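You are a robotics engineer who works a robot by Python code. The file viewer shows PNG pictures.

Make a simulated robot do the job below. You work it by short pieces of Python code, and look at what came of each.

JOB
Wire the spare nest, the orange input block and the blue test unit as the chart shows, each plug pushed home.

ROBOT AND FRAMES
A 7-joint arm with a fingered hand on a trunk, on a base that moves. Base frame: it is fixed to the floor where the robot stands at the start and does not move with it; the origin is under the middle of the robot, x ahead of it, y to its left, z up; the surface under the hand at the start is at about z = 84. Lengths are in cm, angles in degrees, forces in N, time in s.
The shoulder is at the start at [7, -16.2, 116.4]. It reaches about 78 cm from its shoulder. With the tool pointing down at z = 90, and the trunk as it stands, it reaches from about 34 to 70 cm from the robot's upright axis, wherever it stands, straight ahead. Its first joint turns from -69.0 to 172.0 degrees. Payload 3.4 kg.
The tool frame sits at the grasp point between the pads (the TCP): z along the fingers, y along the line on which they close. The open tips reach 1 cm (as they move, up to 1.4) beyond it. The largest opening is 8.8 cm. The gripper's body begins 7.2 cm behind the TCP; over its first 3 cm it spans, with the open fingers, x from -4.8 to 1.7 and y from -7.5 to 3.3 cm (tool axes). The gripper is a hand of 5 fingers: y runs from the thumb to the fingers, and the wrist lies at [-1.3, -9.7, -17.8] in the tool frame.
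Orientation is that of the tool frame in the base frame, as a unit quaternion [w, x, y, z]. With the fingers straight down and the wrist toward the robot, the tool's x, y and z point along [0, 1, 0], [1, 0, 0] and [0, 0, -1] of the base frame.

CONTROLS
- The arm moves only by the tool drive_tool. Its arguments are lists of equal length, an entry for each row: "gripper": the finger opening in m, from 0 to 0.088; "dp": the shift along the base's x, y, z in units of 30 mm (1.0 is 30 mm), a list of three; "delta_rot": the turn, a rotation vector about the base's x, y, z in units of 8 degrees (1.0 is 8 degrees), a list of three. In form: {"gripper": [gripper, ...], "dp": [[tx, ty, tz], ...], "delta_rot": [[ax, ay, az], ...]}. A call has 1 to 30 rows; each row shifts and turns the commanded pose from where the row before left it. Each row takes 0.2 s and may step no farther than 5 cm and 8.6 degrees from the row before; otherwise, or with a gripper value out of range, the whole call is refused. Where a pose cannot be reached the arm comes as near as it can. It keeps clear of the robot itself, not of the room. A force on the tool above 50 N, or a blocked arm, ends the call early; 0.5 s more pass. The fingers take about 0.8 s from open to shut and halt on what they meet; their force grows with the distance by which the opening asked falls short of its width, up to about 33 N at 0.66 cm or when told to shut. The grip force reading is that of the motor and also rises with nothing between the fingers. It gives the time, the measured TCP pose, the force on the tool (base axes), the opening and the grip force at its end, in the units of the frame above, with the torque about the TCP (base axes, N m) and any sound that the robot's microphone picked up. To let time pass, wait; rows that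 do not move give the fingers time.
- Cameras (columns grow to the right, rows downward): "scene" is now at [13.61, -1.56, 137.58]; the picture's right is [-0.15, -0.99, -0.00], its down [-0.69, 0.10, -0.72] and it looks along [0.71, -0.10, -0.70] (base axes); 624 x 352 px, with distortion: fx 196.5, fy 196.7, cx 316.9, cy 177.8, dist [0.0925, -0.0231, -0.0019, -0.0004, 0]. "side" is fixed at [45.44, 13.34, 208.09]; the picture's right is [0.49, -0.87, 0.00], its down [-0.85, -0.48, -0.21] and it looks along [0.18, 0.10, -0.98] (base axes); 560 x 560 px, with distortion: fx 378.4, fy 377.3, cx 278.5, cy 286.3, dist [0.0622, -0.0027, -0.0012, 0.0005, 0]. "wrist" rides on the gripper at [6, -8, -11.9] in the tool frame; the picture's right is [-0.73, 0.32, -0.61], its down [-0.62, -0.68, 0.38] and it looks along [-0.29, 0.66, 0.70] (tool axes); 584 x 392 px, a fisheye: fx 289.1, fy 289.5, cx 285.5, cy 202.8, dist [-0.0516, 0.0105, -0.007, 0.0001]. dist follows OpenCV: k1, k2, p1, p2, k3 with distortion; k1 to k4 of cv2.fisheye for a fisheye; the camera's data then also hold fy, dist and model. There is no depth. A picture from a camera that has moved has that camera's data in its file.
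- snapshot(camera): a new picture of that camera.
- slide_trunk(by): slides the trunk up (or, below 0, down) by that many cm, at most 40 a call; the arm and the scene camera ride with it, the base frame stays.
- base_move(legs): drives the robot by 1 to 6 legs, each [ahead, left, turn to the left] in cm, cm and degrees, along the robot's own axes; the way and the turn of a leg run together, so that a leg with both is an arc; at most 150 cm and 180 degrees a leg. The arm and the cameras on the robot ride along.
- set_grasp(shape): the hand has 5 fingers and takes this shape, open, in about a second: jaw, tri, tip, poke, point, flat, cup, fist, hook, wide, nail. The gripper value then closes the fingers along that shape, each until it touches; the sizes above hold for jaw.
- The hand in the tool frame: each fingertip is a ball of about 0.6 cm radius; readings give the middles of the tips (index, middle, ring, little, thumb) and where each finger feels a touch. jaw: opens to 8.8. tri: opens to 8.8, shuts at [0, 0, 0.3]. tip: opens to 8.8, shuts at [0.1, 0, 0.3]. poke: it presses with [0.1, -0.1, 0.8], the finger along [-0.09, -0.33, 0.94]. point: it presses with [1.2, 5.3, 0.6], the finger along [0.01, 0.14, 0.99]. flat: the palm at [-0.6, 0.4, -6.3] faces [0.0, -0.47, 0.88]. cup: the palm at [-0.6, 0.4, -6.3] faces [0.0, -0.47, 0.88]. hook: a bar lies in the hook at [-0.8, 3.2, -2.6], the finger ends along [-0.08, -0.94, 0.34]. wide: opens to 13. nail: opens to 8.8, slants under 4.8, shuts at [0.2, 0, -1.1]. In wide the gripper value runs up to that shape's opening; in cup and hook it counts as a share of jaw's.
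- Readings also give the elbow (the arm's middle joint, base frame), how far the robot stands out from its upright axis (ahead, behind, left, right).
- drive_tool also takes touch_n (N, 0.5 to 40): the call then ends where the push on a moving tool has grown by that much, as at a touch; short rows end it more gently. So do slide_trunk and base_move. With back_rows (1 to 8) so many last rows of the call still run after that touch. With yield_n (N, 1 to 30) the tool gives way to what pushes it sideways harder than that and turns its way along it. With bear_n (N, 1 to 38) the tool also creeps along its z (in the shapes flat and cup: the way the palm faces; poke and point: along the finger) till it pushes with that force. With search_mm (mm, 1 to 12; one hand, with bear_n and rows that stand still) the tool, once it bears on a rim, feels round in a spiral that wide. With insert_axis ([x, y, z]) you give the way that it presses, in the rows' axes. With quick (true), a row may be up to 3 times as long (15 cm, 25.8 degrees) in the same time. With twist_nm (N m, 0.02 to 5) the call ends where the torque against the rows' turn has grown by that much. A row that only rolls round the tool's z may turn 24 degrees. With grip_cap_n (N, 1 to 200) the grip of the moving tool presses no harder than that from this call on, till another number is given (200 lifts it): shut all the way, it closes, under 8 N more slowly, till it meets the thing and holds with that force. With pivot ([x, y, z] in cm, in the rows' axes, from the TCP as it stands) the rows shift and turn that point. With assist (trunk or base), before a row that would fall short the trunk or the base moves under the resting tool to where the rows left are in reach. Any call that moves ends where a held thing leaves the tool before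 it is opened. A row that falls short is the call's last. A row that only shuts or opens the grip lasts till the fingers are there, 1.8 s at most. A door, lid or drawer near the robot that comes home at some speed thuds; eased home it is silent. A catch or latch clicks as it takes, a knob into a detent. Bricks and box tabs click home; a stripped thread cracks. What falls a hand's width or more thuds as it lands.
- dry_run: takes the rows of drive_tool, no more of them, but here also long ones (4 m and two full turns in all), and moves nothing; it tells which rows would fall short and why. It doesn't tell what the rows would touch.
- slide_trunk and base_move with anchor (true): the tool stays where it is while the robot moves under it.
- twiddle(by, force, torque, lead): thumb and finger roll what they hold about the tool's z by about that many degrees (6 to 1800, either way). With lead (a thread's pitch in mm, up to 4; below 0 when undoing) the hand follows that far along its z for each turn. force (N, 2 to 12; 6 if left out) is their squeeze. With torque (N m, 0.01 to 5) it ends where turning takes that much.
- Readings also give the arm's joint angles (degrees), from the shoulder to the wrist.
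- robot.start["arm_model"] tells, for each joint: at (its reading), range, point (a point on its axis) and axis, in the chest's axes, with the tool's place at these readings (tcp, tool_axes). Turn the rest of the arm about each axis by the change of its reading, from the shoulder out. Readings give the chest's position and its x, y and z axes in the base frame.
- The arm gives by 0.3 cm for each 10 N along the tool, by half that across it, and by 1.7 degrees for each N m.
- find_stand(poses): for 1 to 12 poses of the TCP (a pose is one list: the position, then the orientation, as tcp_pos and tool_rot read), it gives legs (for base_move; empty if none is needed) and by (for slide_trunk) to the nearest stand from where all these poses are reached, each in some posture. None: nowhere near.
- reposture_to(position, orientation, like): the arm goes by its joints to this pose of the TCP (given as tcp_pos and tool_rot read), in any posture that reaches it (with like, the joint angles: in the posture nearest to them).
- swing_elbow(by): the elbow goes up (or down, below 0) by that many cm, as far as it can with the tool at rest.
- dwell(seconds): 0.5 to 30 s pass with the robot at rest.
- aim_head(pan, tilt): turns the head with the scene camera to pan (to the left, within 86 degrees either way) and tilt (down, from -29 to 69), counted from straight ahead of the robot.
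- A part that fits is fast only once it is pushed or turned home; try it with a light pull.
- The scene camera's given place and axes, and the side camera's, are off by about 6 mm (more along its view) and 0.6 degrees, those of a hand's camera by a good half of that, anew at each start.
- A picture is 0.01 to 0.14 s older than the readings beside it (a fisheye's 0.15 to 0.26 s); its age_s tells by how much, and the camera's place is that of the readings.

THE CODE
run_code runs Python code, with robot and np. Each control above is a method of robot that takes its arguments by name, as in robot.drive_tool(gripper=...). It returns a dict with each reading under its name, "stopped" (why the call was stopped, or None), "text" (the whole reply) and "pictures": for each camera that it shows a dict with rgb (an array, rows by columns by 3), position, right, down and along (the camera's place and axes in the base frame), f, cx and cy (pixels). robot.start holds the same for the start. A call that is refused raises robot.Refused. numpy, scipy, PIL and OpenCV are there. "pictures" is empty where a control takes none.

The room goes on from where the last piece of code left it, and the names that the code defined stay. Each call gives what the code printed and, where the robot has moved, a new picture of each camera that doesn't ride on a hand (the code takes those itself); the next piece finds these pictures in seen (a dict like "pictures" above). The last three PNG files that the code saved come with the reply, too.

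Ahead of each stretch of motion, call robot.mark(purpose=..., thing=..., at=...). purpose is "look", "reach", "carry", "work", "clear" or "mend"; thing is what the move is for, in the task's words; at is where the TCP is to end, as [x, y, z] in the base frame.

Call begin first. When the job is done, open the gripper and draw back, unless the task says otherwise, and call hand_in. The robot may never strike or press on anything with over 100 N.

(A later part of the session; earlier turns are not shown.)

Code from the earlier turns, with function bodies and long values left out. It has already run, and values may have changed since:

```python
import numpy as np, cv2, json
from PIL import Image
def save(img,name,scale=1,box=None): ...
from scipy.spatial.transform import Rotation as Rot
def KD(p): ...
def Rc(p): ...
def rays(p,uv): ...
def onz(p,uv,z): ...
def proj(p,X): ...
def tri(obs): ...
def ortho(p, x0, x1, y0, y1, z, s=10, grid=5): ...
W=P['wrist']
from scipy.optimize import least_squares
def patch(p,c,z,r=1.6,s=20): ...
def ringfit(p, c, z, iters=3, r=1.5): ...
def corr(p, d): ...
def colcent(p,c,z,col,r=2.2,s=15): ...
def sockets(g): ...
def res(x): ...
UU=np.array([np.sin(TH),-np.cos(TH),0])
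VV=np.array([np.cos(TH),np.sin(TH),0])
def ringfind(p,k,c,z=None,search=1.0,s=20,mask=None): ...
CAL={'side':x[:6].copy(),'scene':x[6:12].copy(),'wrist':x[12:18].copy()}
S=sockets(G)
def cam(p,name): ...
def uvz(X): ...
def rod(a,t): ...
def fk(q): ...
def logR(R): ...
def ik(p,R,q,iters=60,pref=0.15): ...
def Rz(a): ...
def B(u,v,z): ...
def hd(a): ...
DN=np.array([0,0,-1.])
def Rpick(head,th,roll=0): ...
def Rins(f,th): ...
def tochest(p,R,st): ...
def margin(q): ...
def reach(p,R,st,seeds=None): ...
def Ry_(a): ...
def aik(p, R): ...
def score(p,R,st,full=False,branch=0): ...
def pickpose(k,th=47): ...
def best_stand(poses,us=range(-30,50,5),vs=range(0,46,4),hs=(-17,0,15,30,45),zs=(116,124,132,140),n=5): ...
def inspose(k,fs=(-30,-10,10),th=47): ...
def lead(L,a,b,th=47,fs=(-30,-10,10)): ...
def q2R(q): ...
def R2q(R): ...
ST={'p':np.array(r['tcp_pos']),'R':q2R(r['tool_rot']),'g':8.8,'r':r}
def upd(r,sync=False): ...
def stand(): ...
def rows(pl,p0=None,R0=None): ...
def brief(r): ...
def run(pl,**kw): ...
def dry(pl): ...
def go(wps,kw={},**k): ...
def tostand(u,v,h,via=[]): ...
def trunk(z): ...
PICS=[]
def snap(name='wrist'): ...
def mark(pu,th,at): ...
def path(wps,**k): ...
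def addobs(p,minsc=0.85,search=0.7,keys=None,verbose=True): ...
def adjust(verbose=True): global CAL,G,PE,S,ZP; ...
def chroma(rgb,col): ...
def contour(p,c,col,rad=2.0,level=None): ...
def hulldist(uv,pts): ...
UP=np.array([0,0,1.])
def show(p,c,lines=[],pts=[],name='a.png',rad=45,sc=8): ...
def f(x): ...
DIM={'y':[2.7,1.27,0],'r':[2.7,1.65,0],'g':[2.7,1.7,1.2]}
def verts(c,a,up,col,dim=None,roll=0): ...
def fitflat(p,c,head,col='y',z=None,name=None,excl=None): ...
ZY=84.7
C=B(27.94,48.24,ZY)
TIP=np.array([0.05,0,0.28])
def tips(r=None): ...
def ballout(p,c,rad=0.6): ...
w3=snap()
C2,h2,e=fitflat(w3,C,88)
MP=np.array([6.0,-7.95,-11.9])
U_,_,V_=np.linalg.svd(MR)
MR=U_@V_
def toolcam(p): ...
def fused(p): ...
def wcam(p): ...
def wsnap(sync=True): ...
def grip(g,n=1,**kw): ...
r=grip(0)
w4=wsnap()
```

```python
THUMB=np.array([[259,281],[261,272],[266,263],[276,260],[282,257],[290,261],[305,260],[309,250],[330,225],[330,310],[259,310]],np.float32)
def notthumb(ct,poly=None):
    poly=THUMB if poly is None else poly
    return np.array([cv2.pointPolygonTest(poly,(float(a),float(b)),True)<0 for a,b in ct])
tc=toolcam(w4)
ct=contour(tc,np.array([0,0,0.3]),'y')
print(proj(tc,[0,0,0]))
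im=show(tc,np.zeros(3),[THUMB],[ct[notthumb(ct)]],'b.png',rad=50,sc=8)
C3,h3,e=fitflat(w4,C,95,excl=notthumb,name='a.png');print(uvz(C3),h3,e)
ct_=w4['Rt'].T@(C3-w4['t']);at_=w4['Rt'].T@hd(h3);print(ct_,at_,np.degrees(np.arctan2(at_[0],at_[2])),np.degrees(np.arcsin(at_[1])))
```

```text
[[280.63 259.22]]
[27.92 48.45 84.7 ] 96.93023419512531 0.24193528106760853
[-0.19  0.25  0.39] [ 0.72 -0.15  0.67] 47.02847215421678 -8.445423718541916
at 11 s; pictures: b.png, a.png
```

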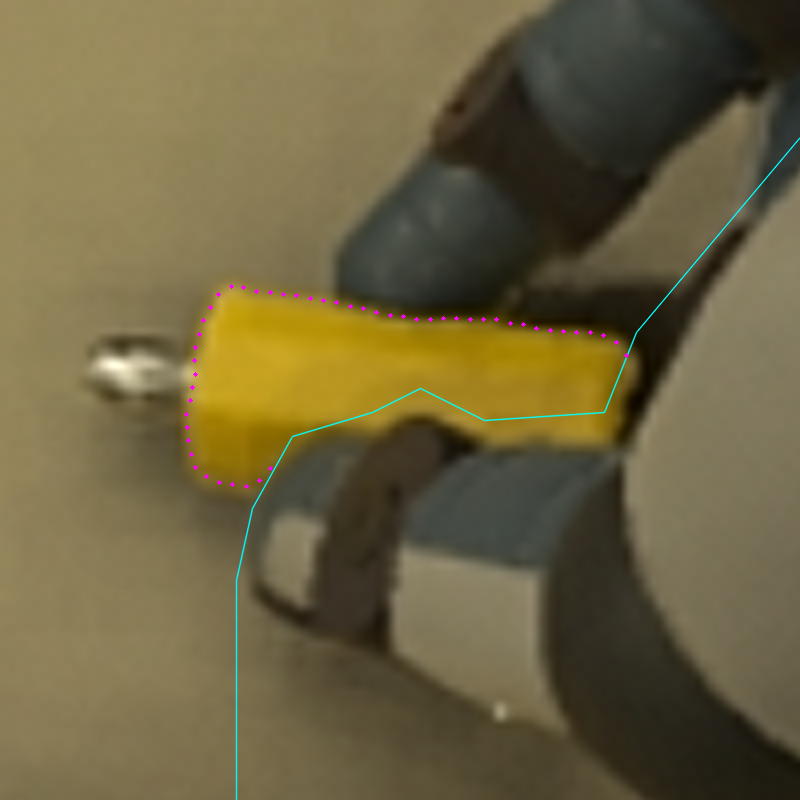

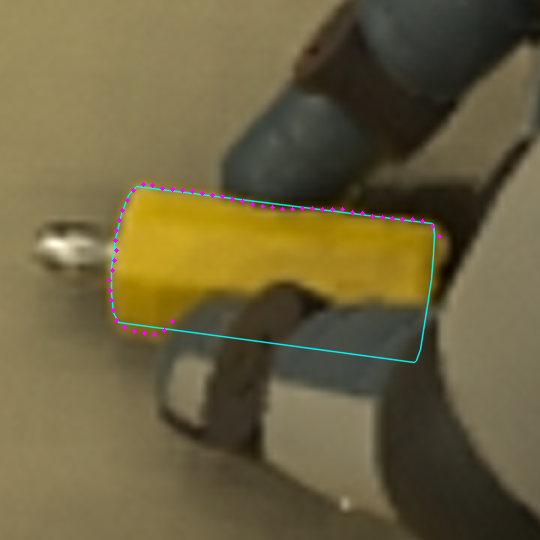

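```python
def align(a,b):
    c=np.cross(a,b);s=np.linalg.norm(c);return np.eye(3) if s<1e-9 else rod(c/s,np.arctan2(s,a@b))
HALF={'y':1.35,'r':1.35,'g':1.35};PIN={'y':1.0,'r':1.1,'g':1.1}
H={'c':np.array([-0.05,0.0,0.25]),'a':at_.copy(),'col':'y'}
def inspose2(k,f,gap):
    th=np.degrees(np.arctan2(H['a'][0],H['a'][2]));R=Rins(f,th);R=align(R@H['a'],DN)@R
    tip=H['c']+H['a']*(HALF[H['col']]+PIN[H['col']])
    return S[k]+[0,0,gap]-R@tip,R
p,R=inspose2('I6',-5,1.5);print(score(p,R,stand(),True))
pl=path([(ST['p']+[0,0,7]+hd(90)*1,None,None),(p+[0,0,5]+hd(-90)*3,R,None),(p,R,None)],v=3.5,w=7,blend=3);print(len(pl));dry(pl)
mark('carry','first plug of the yellow lead to IN 6',p)
r=run(pl);print(r['fingertips'])
w5=wsnap();tc=toolcam(w5)
show(w5,S['I6'],[hulldist(proj(tc,verts(H['c'],H['a'],np.array([0,1.,0]),'y')),np.zeros((1,2)))[1]],[proj(w5,S['I6']),proj(tc,H['c']+H['a']*2.35)],'a.png',rad=85,sc=6);save(w5['rgb'],'b.png',2)
```

```text
(np.float64(23.4), array([ 60.7 ,  47.14, -83.22, 117.65,  45.36, -24.51, -31.37]), np.float64(85.0))
22
dry: every row is in reach
fingertips at the last pose, as now bent (base frame): [[59.3, 18.3, 90.7], [56.7, 16.0, 94.5], [57.4, 15.6, 95.8], [57.7, 15.6, 96.8], [59.8, 16.4, 90.7]]
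t 12.0 uvz [27.78 48.16 87.55] err [ -5.34 -29.95  -3.5 ] [ 43.45  85.71 -60.33] F [-0.7, -0.2, -0.7] open 0.2 0.0 q [  73.   81. -104.   91.  156.  -38.  -39.] stop stopped in row 4: the held thing left the tool; the commanded pose is now the measured one
   | joints allow a turn about the tool's z of: [10.0, -50.0]
   | stopped in row 4: the held thing left the tool; the commanded pose is now the measured one
[[0.25, -0.59, -0.11], [-0.82, -0.28, -4.03], [-2.11, -0.6, -4.6], [-3.06, -0.7, -5.24], [-0.44, 0.41, -0.15]]
at 12 s; pictures: scene, side, a.png, b.png
```

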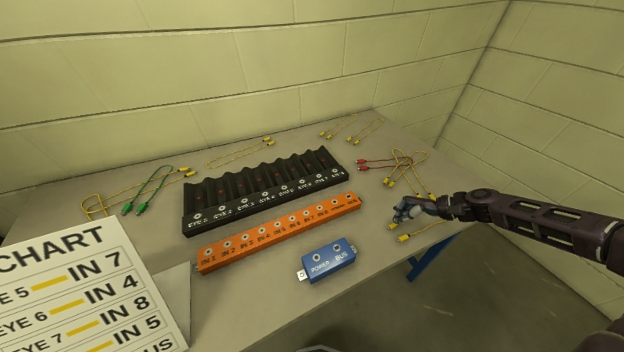

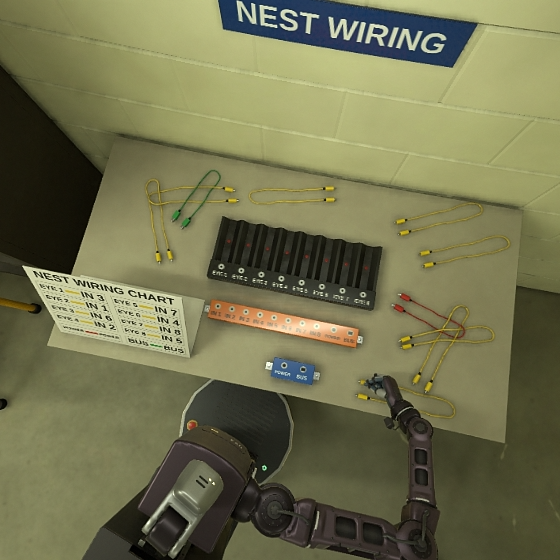

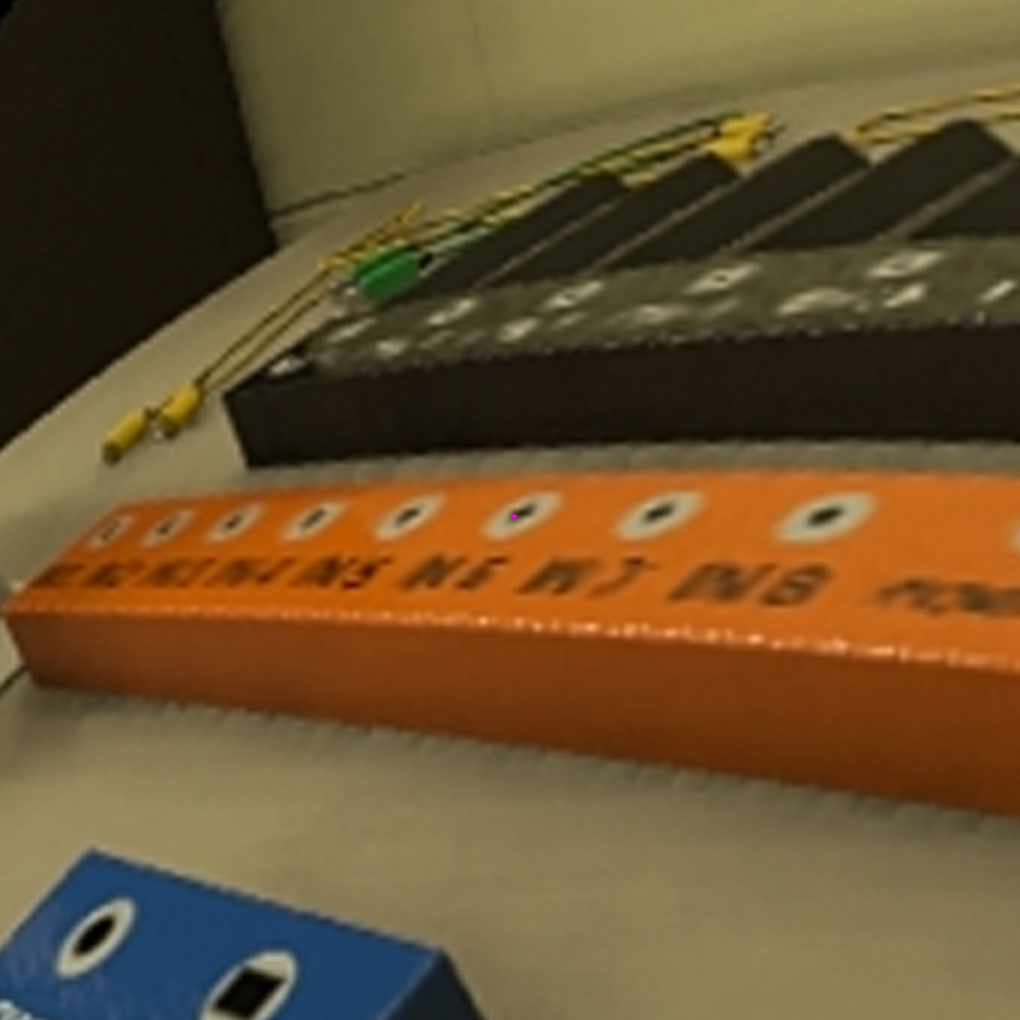

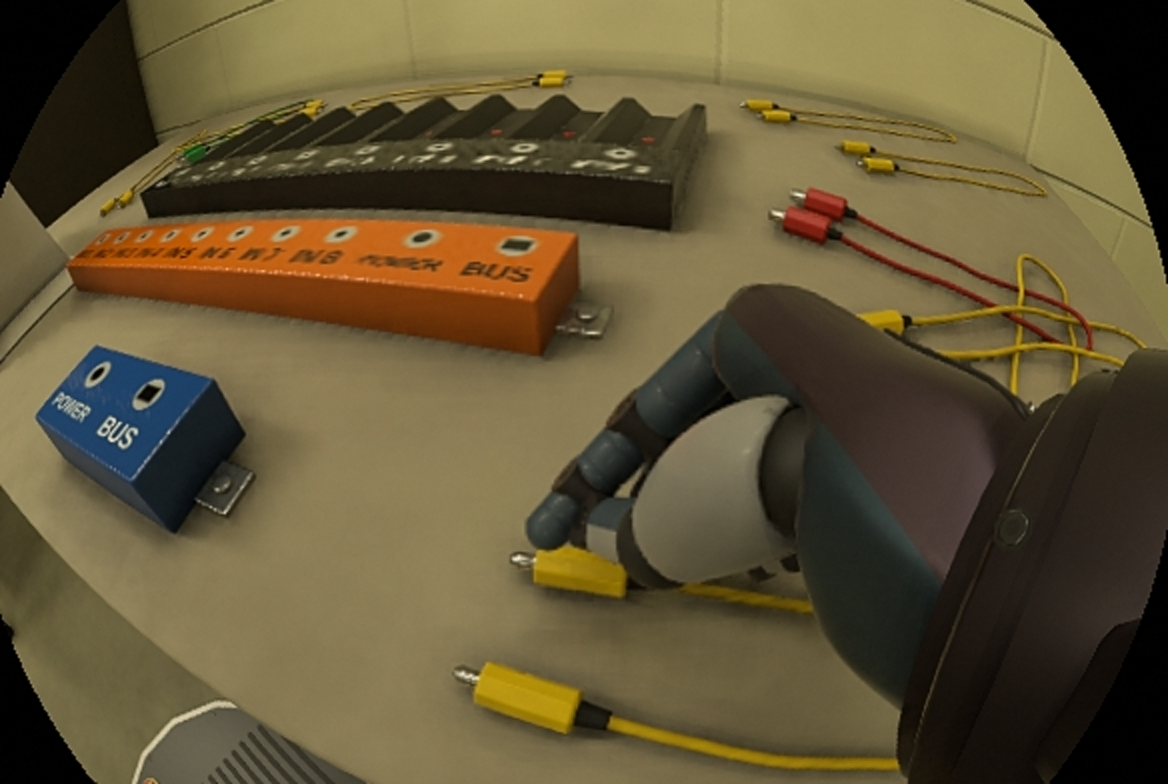

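```python
a=cv2.resize(w5['rgb'][265:375,220:330],None,fx=7,fy=7,interpolation=cv2.INTER_CUBIC)
b=cv2.resize(w5['rgb'][85:130,380:435],None,fx=14,fy=14,interpolation=cv2.INTER_CUBIC)
Image.fromarray(np.hstack([a,np.vstack([b,np.zeros((140,770,3),np.uint8)])])).save('a.png')
C,h,e=fitflat(w5,B(27.9,48.2,ZY),90,excl=lambda ct:ct[:,1]>278);print(uvz(C),h,e)
C_,h_,e=fitflat(w5,B(27.9,44,ZY),90);print(uvz(C_),h_,e)
print(ST['r']['text'])
```

```text
[28.19 48.3  84.7 ] 95.22736773944293 0.12528240337041563
[27.95 43.95 84.7 ] 88.50601751796378 0.2746316858031479
t: 12.0
tcp_pos: [54.21, -12.34, 87.55]
tool_rot: [-0.293, 0.562, 0.741, 0.222]
wrist_force: [-0.7, -0.2, -0.7]
torque: [-0.03, 0.02, 0.0]
opening: 0.2
finger_force: 0.0
shape: tip
fingertips: [[0.25, -0.59, -0.11], [-0.82, -0.28, -4.03], [-2.11, -0.6, -4.6], [-3.06, -0.7, -5.24], [-0.44, 0.41, -0.15]]
joint angles: [72.8, 80.7, -104.4, 91.3, 156.4, -37.7, -39.3]
elbow: [26.02, -29.37, 113.61]
joints allow a turn about the tool's z of: [10.0, -50.0]
trunk travel left (down, up): [-65.2, 28.8]
robot x, y, heading: [11.49, 16.66, 0.4]
stands out: [47.6, 26.1, 26.1, 52.9]
chest position: [11.59, 16.41, 116.61]
chest axes: [[1.0, 0.0063, -0.0008], [-0.0063, 1.0, 0.0028], [0.0009, -0.0028, 1.0]]
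head pan, tilt: [-8.5, 44.2]
stopped in row 4: the held thing left the tool; the commanded pose is now the measured one
at 12 s; pictures: a.png
```

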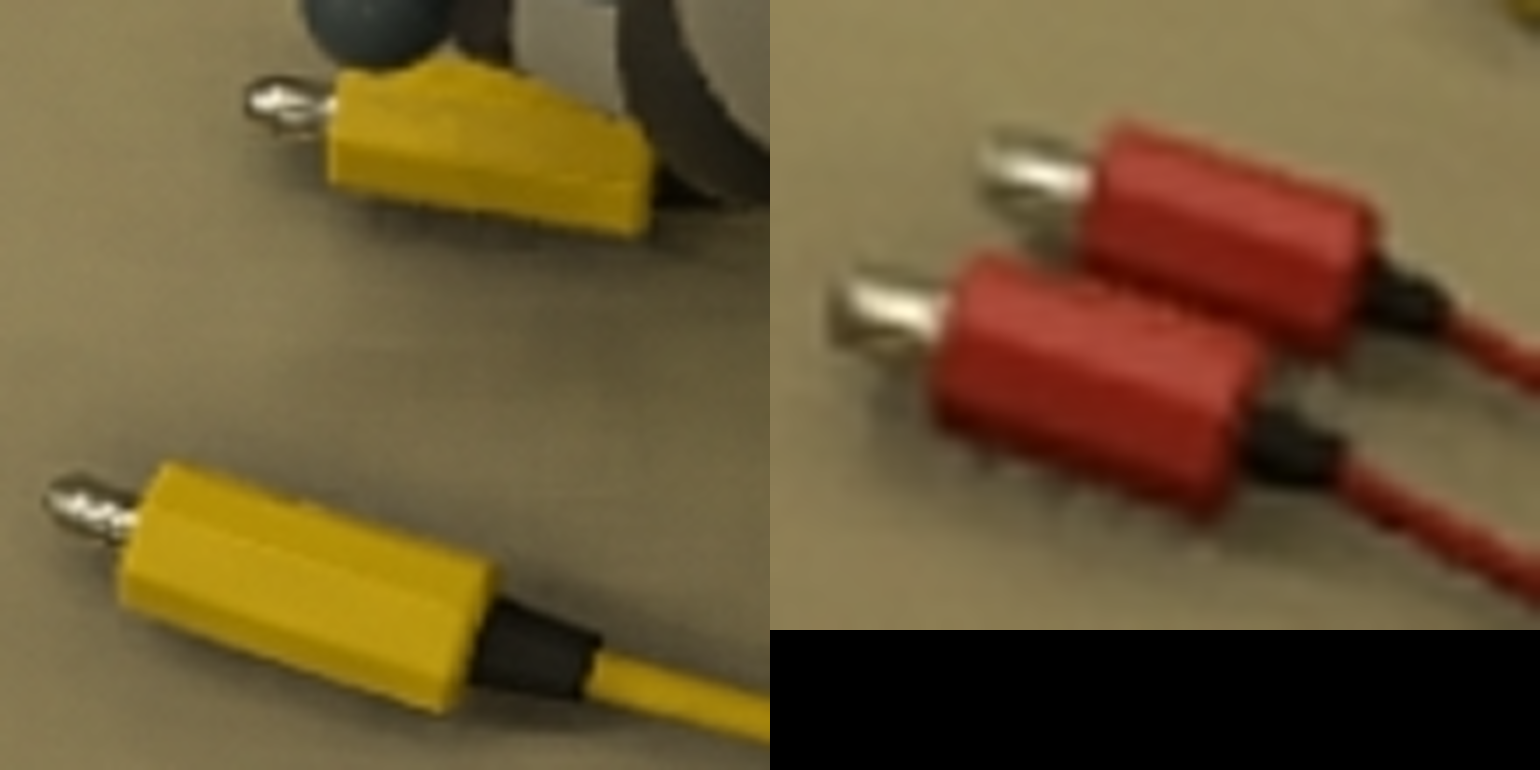

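```python
C=B(28.2,48.25,84.65);R=Rpick(95,55)
tgt=C-R@TIP
mark('mend','first plug of the yellow lead for EYE 3 - IN 6',tgt)
r=go([(tgt+[0,0,1.8],R,3.2),(tgt+[0,0,0.3],R,None)],v=0.8,acc=0.5,w=4,blend=0.5)
w=wsnap()
r=grip(3.2,4,bear_n=3,insert_axis=[0,0,-1]);print(r['fingertips'],uvz(tips())[[0,4]],r['torque'])
w6=wsnap();show(w6,C,[ballout(toolcam(w6),np.array(r['fingertips'][i]),0.5) for i in (0,4)],[proj(w6,C)],'a.png',rad=70,sc=7);print(uvz(w6['t']))
```

```text
t 14.3 uvz [28.32 48.21 85.21] err [-0.08  0.07  0.06] [-0.12  0.03 -0.07] F [0.4, 0.0, 0.3] open 3.23 0.1 q [  73.   78. -105.   89.  148.  -38.  -41.] stop None
   | joints allow a turn about the tool's z of: [10.0, -50.0]
t 15.4 uvz [28.3  48.21 84.94] err [-0.11 -0.01 -0.3 ] [ 0.    0.01 -0.08] F [0.7, -0.6, 3.7] open 3.29 0.1 q [  72.   77. -104.   88.  149.  -38.  -42.] stop None
   | mean force: [0.1, -0.27, 0.14]
   | touch: [[-0.39, 2.37, 0.91], -, -, -, [-0.46, -2.37, 0.92]]
   | joints allow a turn about the tool's z of: [10.0, -50.0]
[[0.08, 2.21, 0.29], [-0.82, -0.28, -4.03], [-2.11, -0.6, -4.6], [-3.06, -0.7, -5.24], [-0.01, -2.34, 0.22]] [[27.88 50.39 84.75]
 [28.39 45.87 84.76]] [-0.04, 0.08, 0.02]
[28.33 48.29 84.95]
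at 15 s; pictures: scene, side, a.png
```

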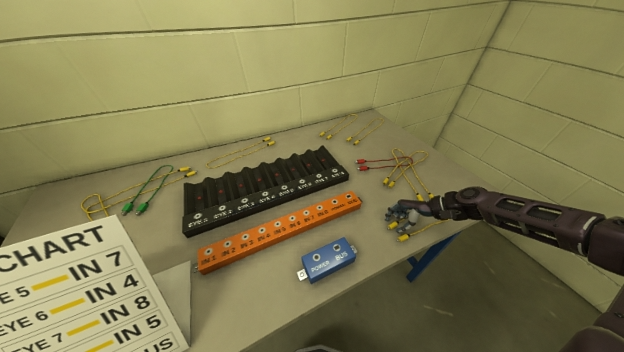

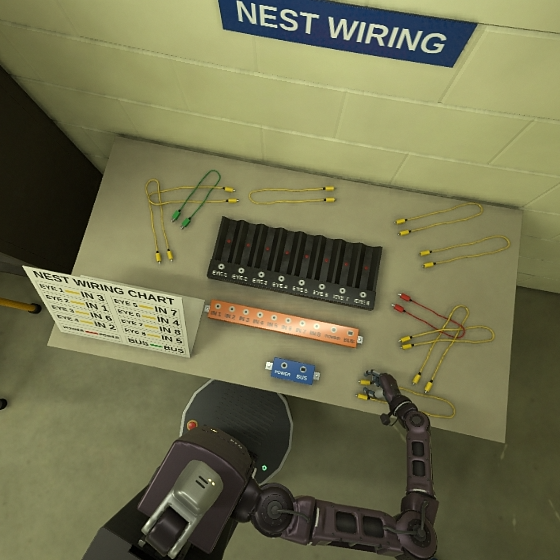

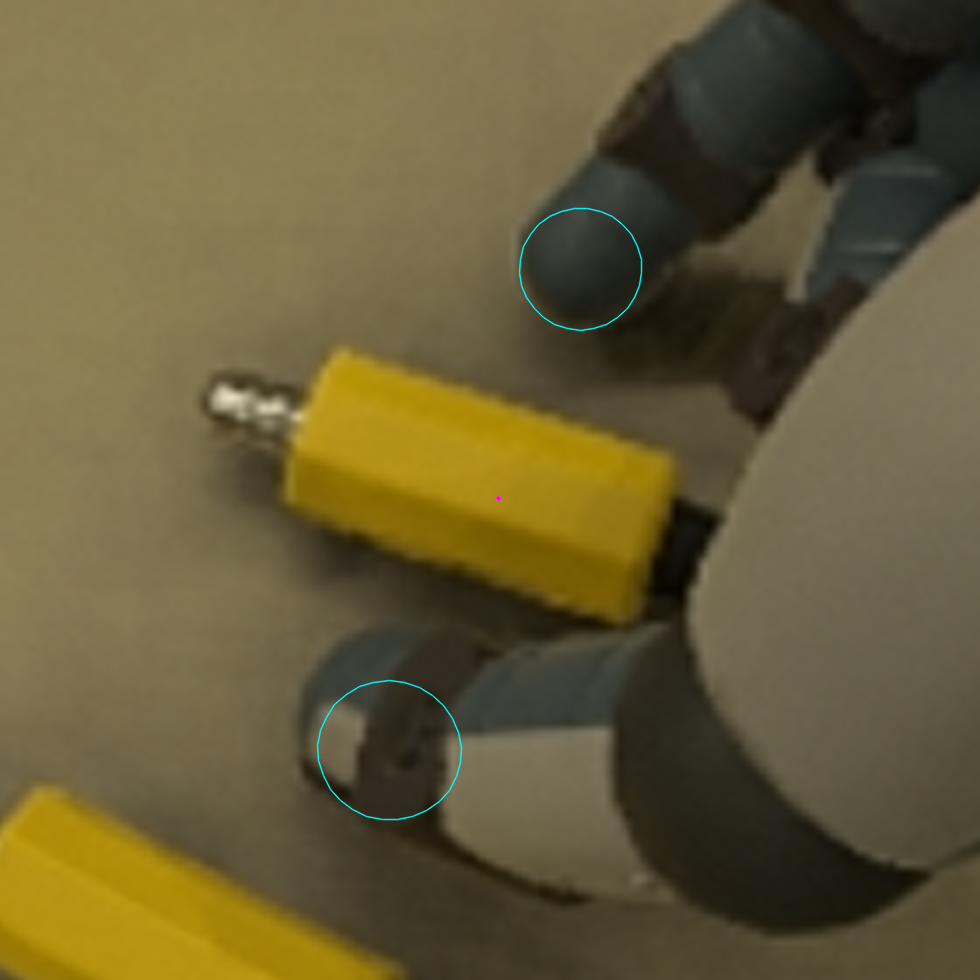

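```python
r=grip(0,3,bear_n=3,insert_axis=[0,0,-1],grip_cap_n=8);print(r['fingertips'],r['torque'])
w7=wsnap();show(toolcam(w7),np.zeros(3),[ballout(toolcam(w7),np.array(r['fingertips'][i]),0.5) for i in (0,4)],[],'a.png',rad=60,sc=7);print(uvz(w7['t']))
C3,h3,e=fitflat(w7,C,95,excl=notthumb);print(uvz(C3),h3,e,w7['Rt'].T@(C3-w7['t']),w7['Rt'].T@hd(h3))
```

```text
t 16.6 uvz [28.27 48.22 84.97] err [-0.09  0.03  0.02] [ 0.03 -0.    0.01] F [0.4, -0.5, 5.6] open 0.89 1.6 q [  72.   77. -104.   88.  149.  -38.  -42.] stop None
   | mean force: [-0.04, -0.37, 3.41]
   | touch: [[-0.27, 1.2, 0.88], -, -, -, [-0.23, -1.09, 0.71]]
   | joints allow a turn about the tool's z of: [10.0, -50.0]
[[0.19, 1.21, 0.34], [-0.82, -0.28, -4.03], [-2.11, -0.6, -4.6], [-3.06, -0.7, -5.24], [0.03, -1.31, 0.33]] [-0.01, -0.04, -0.02]
[28.3  48.29 84.98]
[27.97 48.48 84.65] 96.04262750313384 0.19253998816466641 [0.06 0.21 0.45] [ 0.82 -0.02  0.57]
at 17 s; pictures: scene, side, a.png
```

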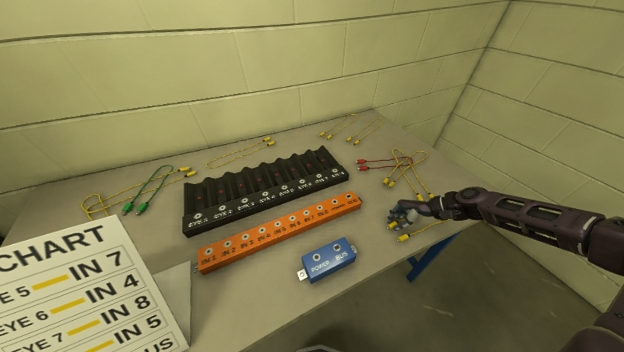

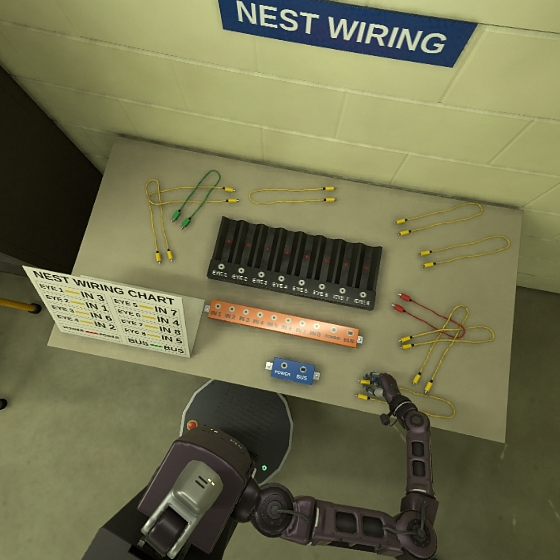

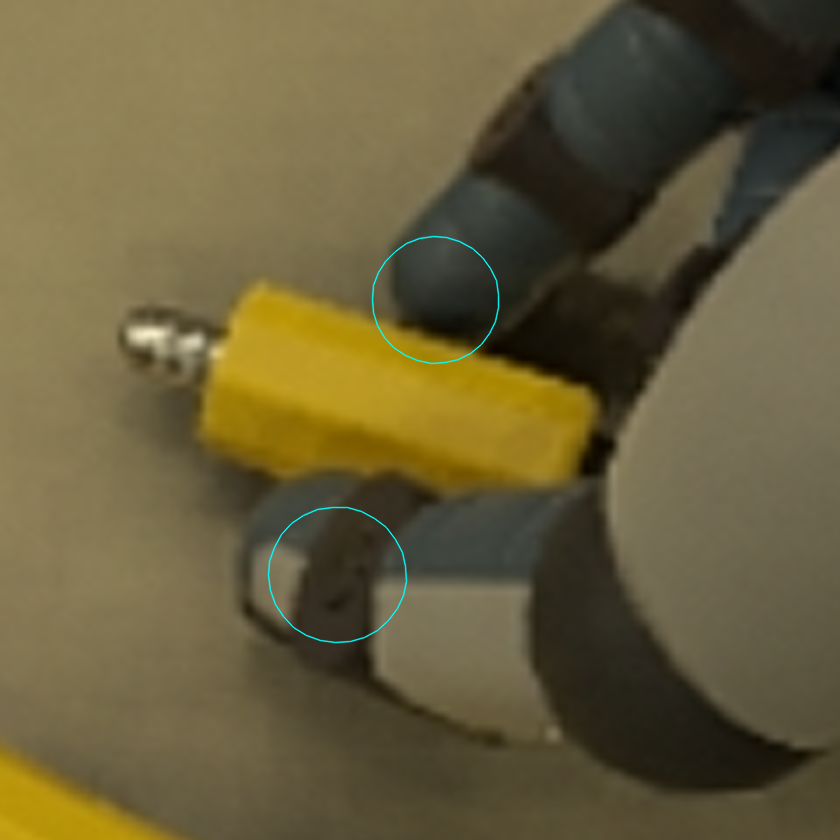

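```python
r=grip(0,3);print(r['fingertips'])
mark('carry','first plug of the yellow lead to IN 6',ST['p']+[0,0,2.4])
p0=ST['p'].copy();r=run([(p0+[0,0,z],ST['R'],0) for z in (0.4,1.0,1.8,2.4)]);print(r['fingertips'])
w8=wsnap();show(toolcam(w8),np.zeros(3),[],[],'a.png',rad=60,sc=7);
```

```text
t 17.7 uvz [28.3  48.2  84.94] err [-0.09 -0.03 -0.04] [-0.04  0.06 -0.12] F [-0.8, 1.0, 2.4] open 0.85 8.2 q [  72.   77. -104.   88.  149.  -38.  -42.] stop None
   | mean force: [-0.24, -0.05, 2.85]
   | touch: [[0.0, 0.69, 0.39], -, -, -, [0.08, -0.76, 0.22]]
   | joints allow a turn about the tool's z of: [10.0, -50.0]
[[0.05, 0.93, 0.28], [-0.73, -0.2, -4.69], [-2.12, -0.56, -5.21], [-3.02, -0.63, -5.69], [0.07, -1.17, 0.25]]
t 18.9 uvz [28.24 48.23 87.34] err [-0.08  0.04 -0.04] [-0.21  0.   -0.05] F [-0.1, -0.7, -0.5] open 1.01 3.5 q [  75.   80. -104.   92.  145.  -39.  -36.] stop None
   | touch: [[0.14, 0.64, 0.29], -, -, -, [-0.01, -0.66, 0.29]]
   | joints allow a turn about the tool's z of: [140.0, -50.0]
[[0.14, 1.0, 0.26], [-0.71, -0.33, -4.61], [-2.18, -0.49, -5.17], [-3.13, -0.47, -5.66], [0.08, -1.3, 0.28]]
at 19 s; pictures: scene, side, a.png
```

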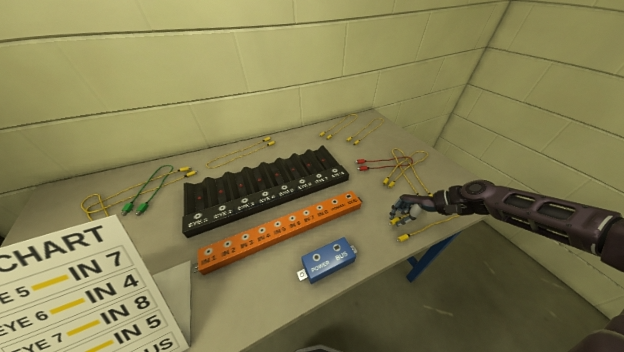

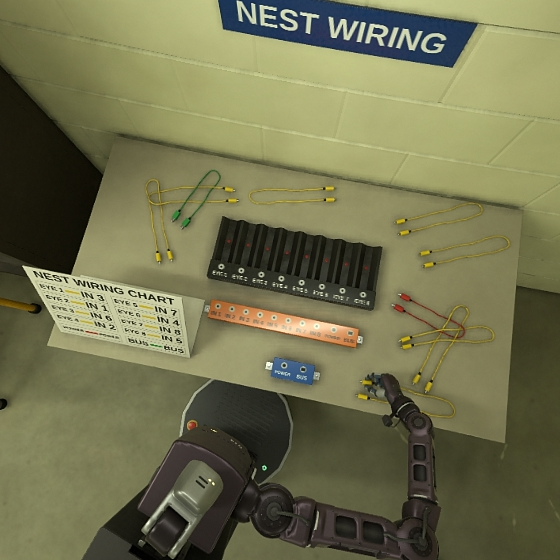

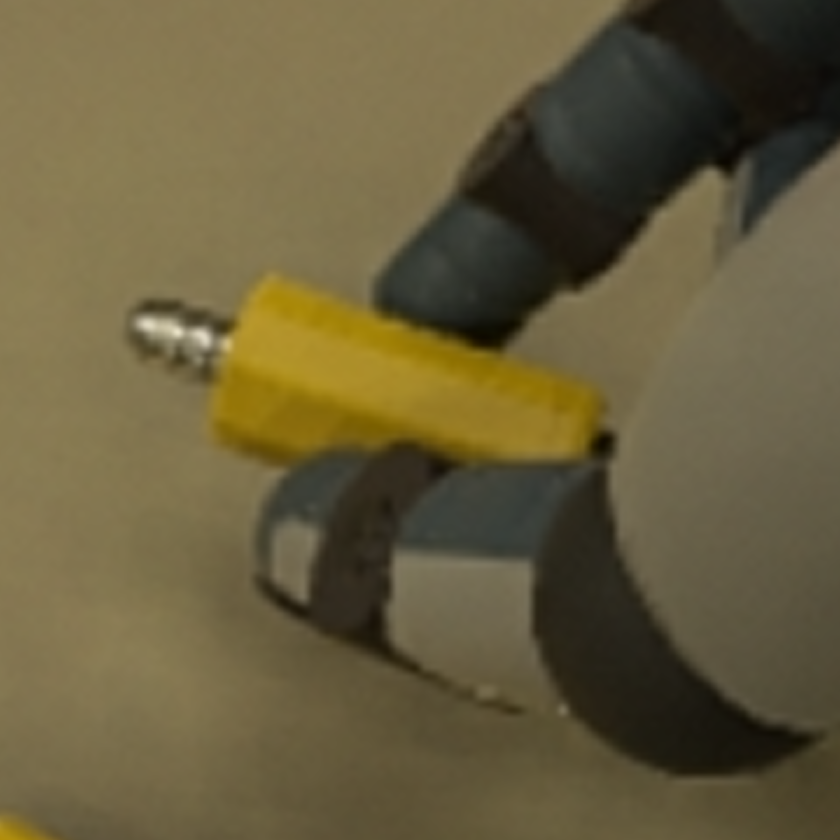

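```python
import re
def touches(r=None):
    r=r or ST['r'];m=re.search(r'touch: (.*)',r['text'])
    if not m: return None
    return eval(m.group(1).replace('-,','None,').replace(' -]',' None]').replace('[-,','[None,'))
def avec(th,ay): th,ay=np.radians([th,ay]);return np.array([np.sin(th)*np.cos(ay),np.sin(ay),np.cos(th)*np.cos(ay)])
THUMB=np.array([[254,282],[257,271],[263,263],[272,260],[277,259],[286,262],[303,261],[305,250],[325,222],[330,310],[254,310]],np.float32)
def fithand(w,ay0=0,name='a.png',y0=None,th0=None,poly=None):
    col=H['col'];tc=toolcam(w);t=touches()
    if y0 is None: y0=(t[0][1]+t[4][1])/2 if t and t[0] and t[4] else 0
    ct=contour(tc,H['c'],col)
    # keep outline points that do not border on the hand
    ct=ct[notthumb(ct,poly)];W0=DIM[col][1]+0.03
    def V(x): return proj(tc,verts(x[:3],avec(x[3],x[4]),np.cross(avec(x[3],x[4]),[0,1.,0]),col,[DIM[col][0]+0.05,x[5],DIM[col][2]]))
    def f(x): return np.r_[hulldist(V(x),ct)[0]/0.5,(x[1]-y0)/0.01,(x[4]-ay0)/0.3,(x[5]-W0)/0.03]
    th0=np.degrees(np.arctan2(H['a'][0],H['a'][2])) if th0 is None else th0
    s=least_squares(f,[H['c'][0]+1e-3,y0+1e-3,H['c'][2],th0,ay0+1e-3,W0],loss='cauchy',f_scale=1.5,diff_step=None,jac='3-point',x_scale=[1,1,1,20,20,1]);x=s.x
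    H['c'],H['a']=x[:3].copy(),avec(x[3],x[4]);tip=H['c']+H['a']*(HALF[col]+PIN[col])
    print('in hand c',x[:3],'theta %.1f ay %.1f W %.2f'%tuple(x[3:]),'tip',tip,'res %.2f'%np.median(np.abs(s.fun[:-3]*.5)))
    if name: show(tc,np.array([0.4,0,0.5]),[hulldist(V(x),ct)[1]],[ct,proj(tc,tip)],name,rad=50,sc=6)
    return x
H={'c':np.array([0.05,0.0,0.3]),'a':avec(55,0),'col':'y'}
x=fithand(w7,-1,None,y0=0);x=fithand(w8,-1,'a.png')
p,R=inspose2('I6',-5,1.5);print(score(p,R,stand(),True))
pl=path([(ST['p']+[0,0,5]+hd(90)*2,None,None),(p+[0,0,4]+hd(-90)*3,R,None),(p,R,None)],v=3,w=7,blend=3);print(len(pl));dry(pl)
```

```text
in hand c [ 0.12 -0.    0.16] theta 55.7 ay -1.0 W 1.34 tip [ 2.06 -0.04  1.49] res 0.10
in hand c [ 0.13 -0.01  0.03] theta 57.2 ay -1.0 W 1.34 tip [ 2.11 -0.05  1.31] res 0.13
(np.float64(23.4), array([ 58.38,  46.18, -84.17, 121.19,  21.87, -29.46, -22.06]), np.float64(85.0))
22
dry: every row is in reach
fingertips at the last pose, as now bent (base frame): [[59.9, 18.8, 90.8], [56.5, 16.6, 94.1], [56.8, 16.5, 95.6], [57.0, 16.5, 96.7], [60.3, 16.6, 90.7]]
at 19 s; pictures: scene, side, a.png
```

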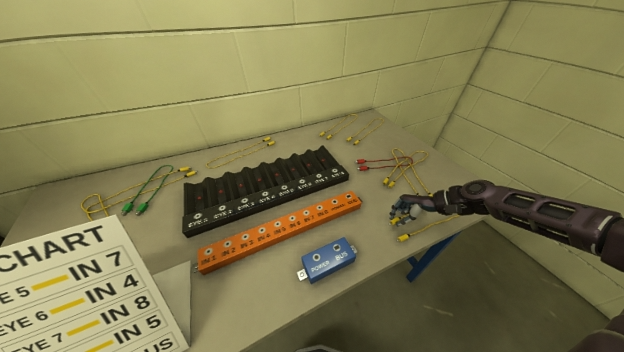

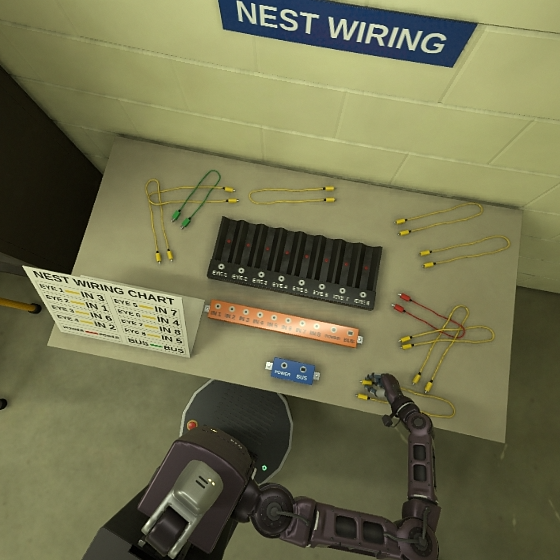

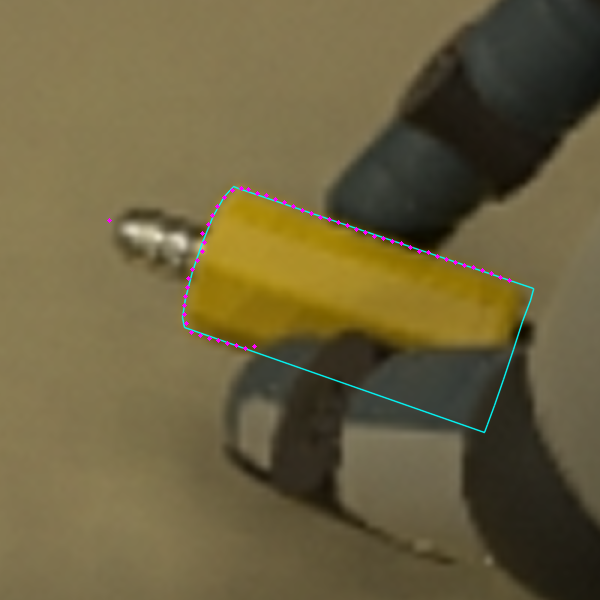

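```python
def campos(p,R): return uvz(p+R@(MP-1.2*MR[2]))
p,R=inspose2('I6',28,1.5);print(score(p,R,stand(),True),campos(p,R))
pl=path([(ST['p']+[0,0,5]+hd(90)*2,None,None),(p+[0,0,4]+hd(-90)*3,R,None),(p,R,None)],v=3,w=7,blend=3)
print(min(campos(a,b)[2] for a,b,_ in pl[:-3]));dry(pl)
mark('carry','first plug of the yellow lead to IN 6',p)
r=run(pl,grip_cap_n=10);print(r['fingertips'])
w9=wsnap();x=fithand(w9,-1,'a.png');save(w9['rgb'],'b.png',2)
```

```text
(np.float64(23.6), array([  58.62,   44.81,  -75.8 ,  100.59,  120.47,  -37.95, -130.25]), np.float64(80.0)) [15.08 53.98 92.46]
96.20616736936903
dry: every row is in reach
fingertips at the last pose, as now bent (base frame): [[59.3, 18.6, 90.8], [57.7, 15.0, 94.2], [58.0, 15.0, 95.7], [58.1, 15.1, 96.8], [60.9, 17.0, 90.8]]
t 24.3 uvz [ 0.55 62.42 90.96] err [ 0.02  0.16 -0.08] [0.26 0.2  0.03] F [-0.5, 0.3, -0.5] open 1.0 3.8 q [  64.   45.  -83.  101.  126.  -34. -133.] stop None
   | touch: [[0.15, 0.67, 0.19], -, -, -, [0.08, -0.67, 0.25]]
   | joints allow a turn about the tool's z of: [170.0, -170.0]
[[0.14, 1.0, 0.26], [-0.74, -0.32, -4.75], [-2.13, -0.46, -5.25], [-3.0, -0.57, -5.79], [0.22, -1.26, 0.28]]
in hand c [ 0.17 -0.    0.17] theta 74.8 ay -1.1 W 1.37 tip [ 2.44 -0.05  0.78] res 0.70
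at 24 s; pictures: scene, side, a.png, b.png
```

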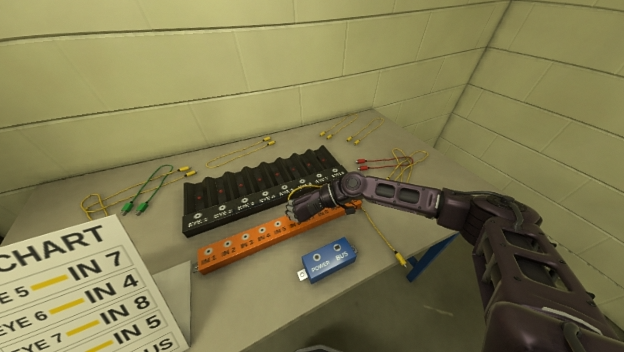

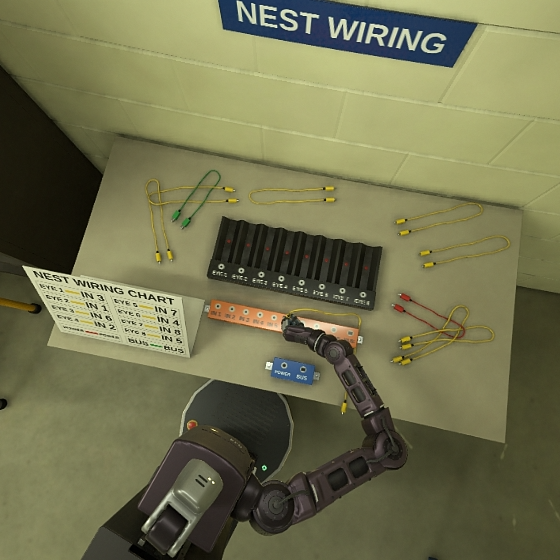

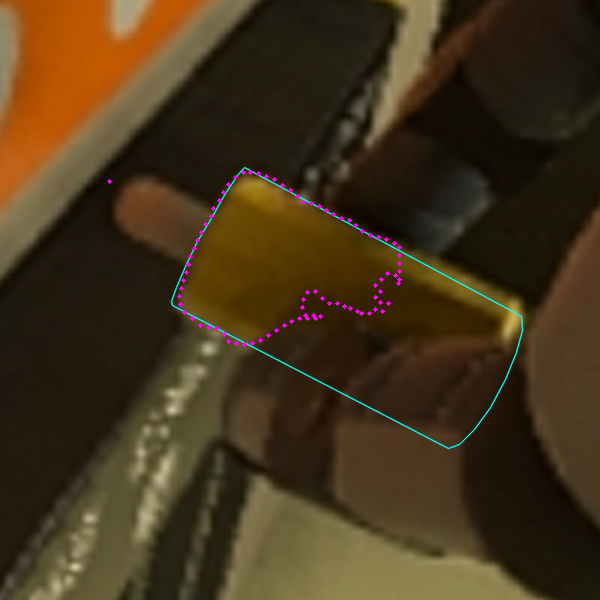

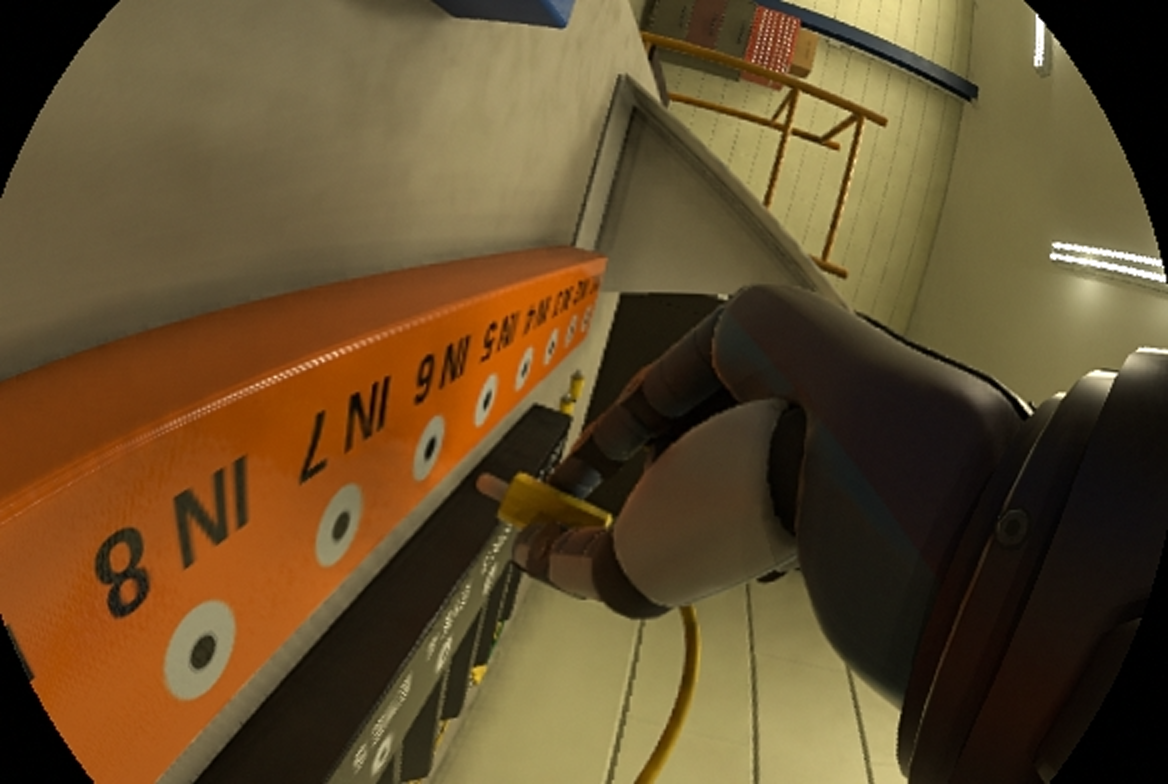

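```python
def topview(p,u0=-35,u1=70,v0=30,v1=100,z=84.7,s=12,name='a.png'):
    us=np.arange(u0,u1,1/s);vs=np.arange(v1,v0,-1/s);Ug,Vg=np.meshgrid(us,vs)
    X=Ug.reshape(-1,1)*UU+Vg.reshape(-1,1)*VV+[0,0,z]
    uv=proj(p,X).reshape(Ug.shape+(2,)).astype(np.float32);im=cv2.remap(p['rgb'],uv[...,0],uv[...,1],cv2.INTER_CUBIC)
    for v in np.arange(np.ceil(v0/5)*5,v1,5):
        r_=int((v1-v)*s)
        if v%10==0: cv2.putText(im,'%g'%v,(2,r_+4),0,0.4,(0,255,255),1)
        for u in np.arange(np.ceil(u0/5)*5,u1,5): cv2.circle(im,(int((u-u0)*s),r_),1,(0,255,255),-1)
    for u in np.arange(np.ceil(u0/10)*10,u1,10): cv2.putText(im,'%g'%u,(int((u-u0)*s)-10,12),0,0.4,(0,255,255),1)
    if name: Image.fromarray(im).save(name)
    return im
sd=snap('side');sc=snap('scene')
topview(sd,-15,70,30,90,s=13);save(sc['rgb'],'b.png',5,(250,130,470,290))
```

```text
at 24 s; pictures: a.png, b.png
```

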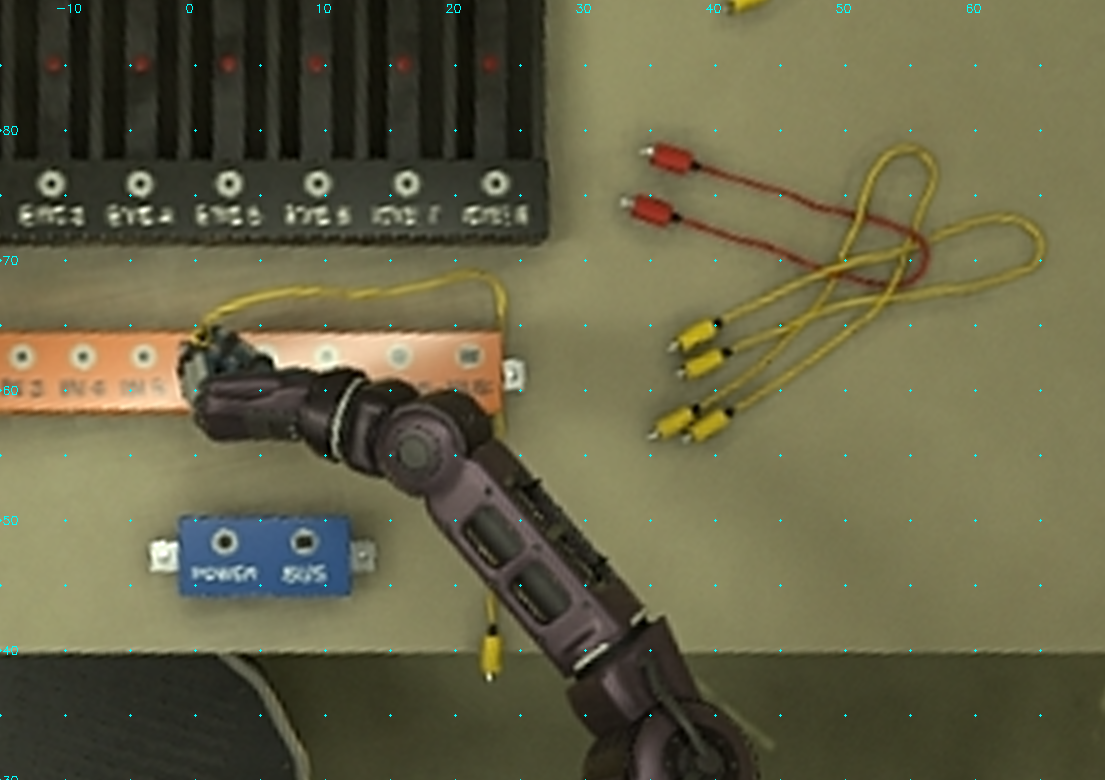

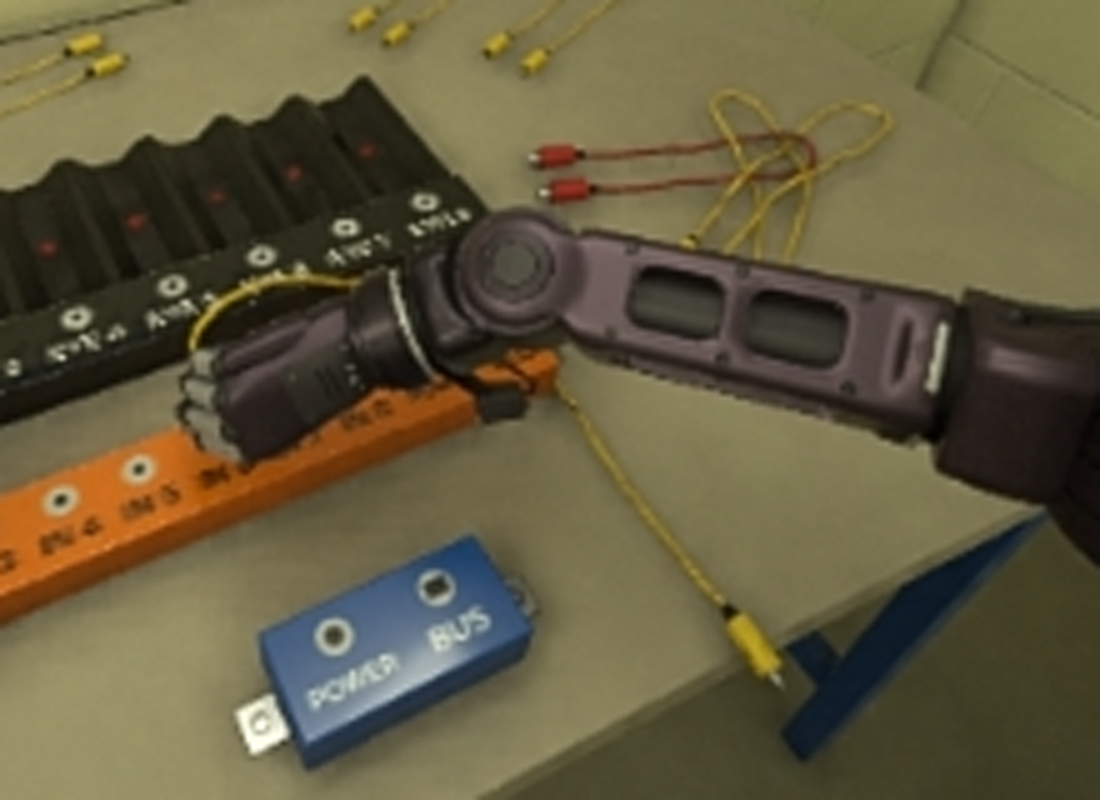

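```python
def bright(p,g=0.55):
    q=dict(p);q['rgb']=(255*(p['rgb']/255.)**g).astype(np.uint8);return q
ws=[wsnap(False) for i in range(4)];w9=dict(ws[0]);w9['rgb']=np.mean([q['rgb'] for q in ws],0).astype(np.uint8)
tc=toolcam(w9)
show(bright(tc),np.array([0.7,0,0.5]),[],[],'a.png',rad=48,sc=11);
print(ST['r']['text'])
```

```text
t: 24.3
tcp_pos: [59.81, 17.88, 90.96]
tool_rot: [0.438, -0.332, 0.812, 0.193]
wrist_force: [-0.5, 0.3, -0.5]
torque: [-0.03, 0.02, 0.0]
opening: 1.0
finger_force: 3.8
shape: tip
fingertips: [[0.14, 1.0, 0.26], [-0.74, -0.32, -4.75], [-2.13, -0.46, -5.25], [-3.0, -0.57, -5.79], [0.22, -1.26, 0.28]]
touch: [[0.15, 0.67, 0.19], -, -, -, [0.08, -0.67, 0.25]]
joint angles: [63.5, 45.0, -82.7, 100.8, 125.8, -34.2, -133.3]
elbow: [39.99, -18.8, 106.01]
joints allow a turn about the tool's z of: [170.0, -170.0]
trunk travel left (down, up): [-65.2, 28.8]
robot x, y, heading: [11.49, 16.66, 0.4]
stands out: [50.4, 26.1, 26.1, 42.9]
chest position: [11.65, 16.6, 116.54]
chest axes: [[1.0, 0.0062, -0.0009], [-0.0062, 1.0, 0.0016], [0.0009, -0.0016, 1.0]]
head pan, tilt: [-8.5, 44.2]
at 24 s; pictures: a.png
```

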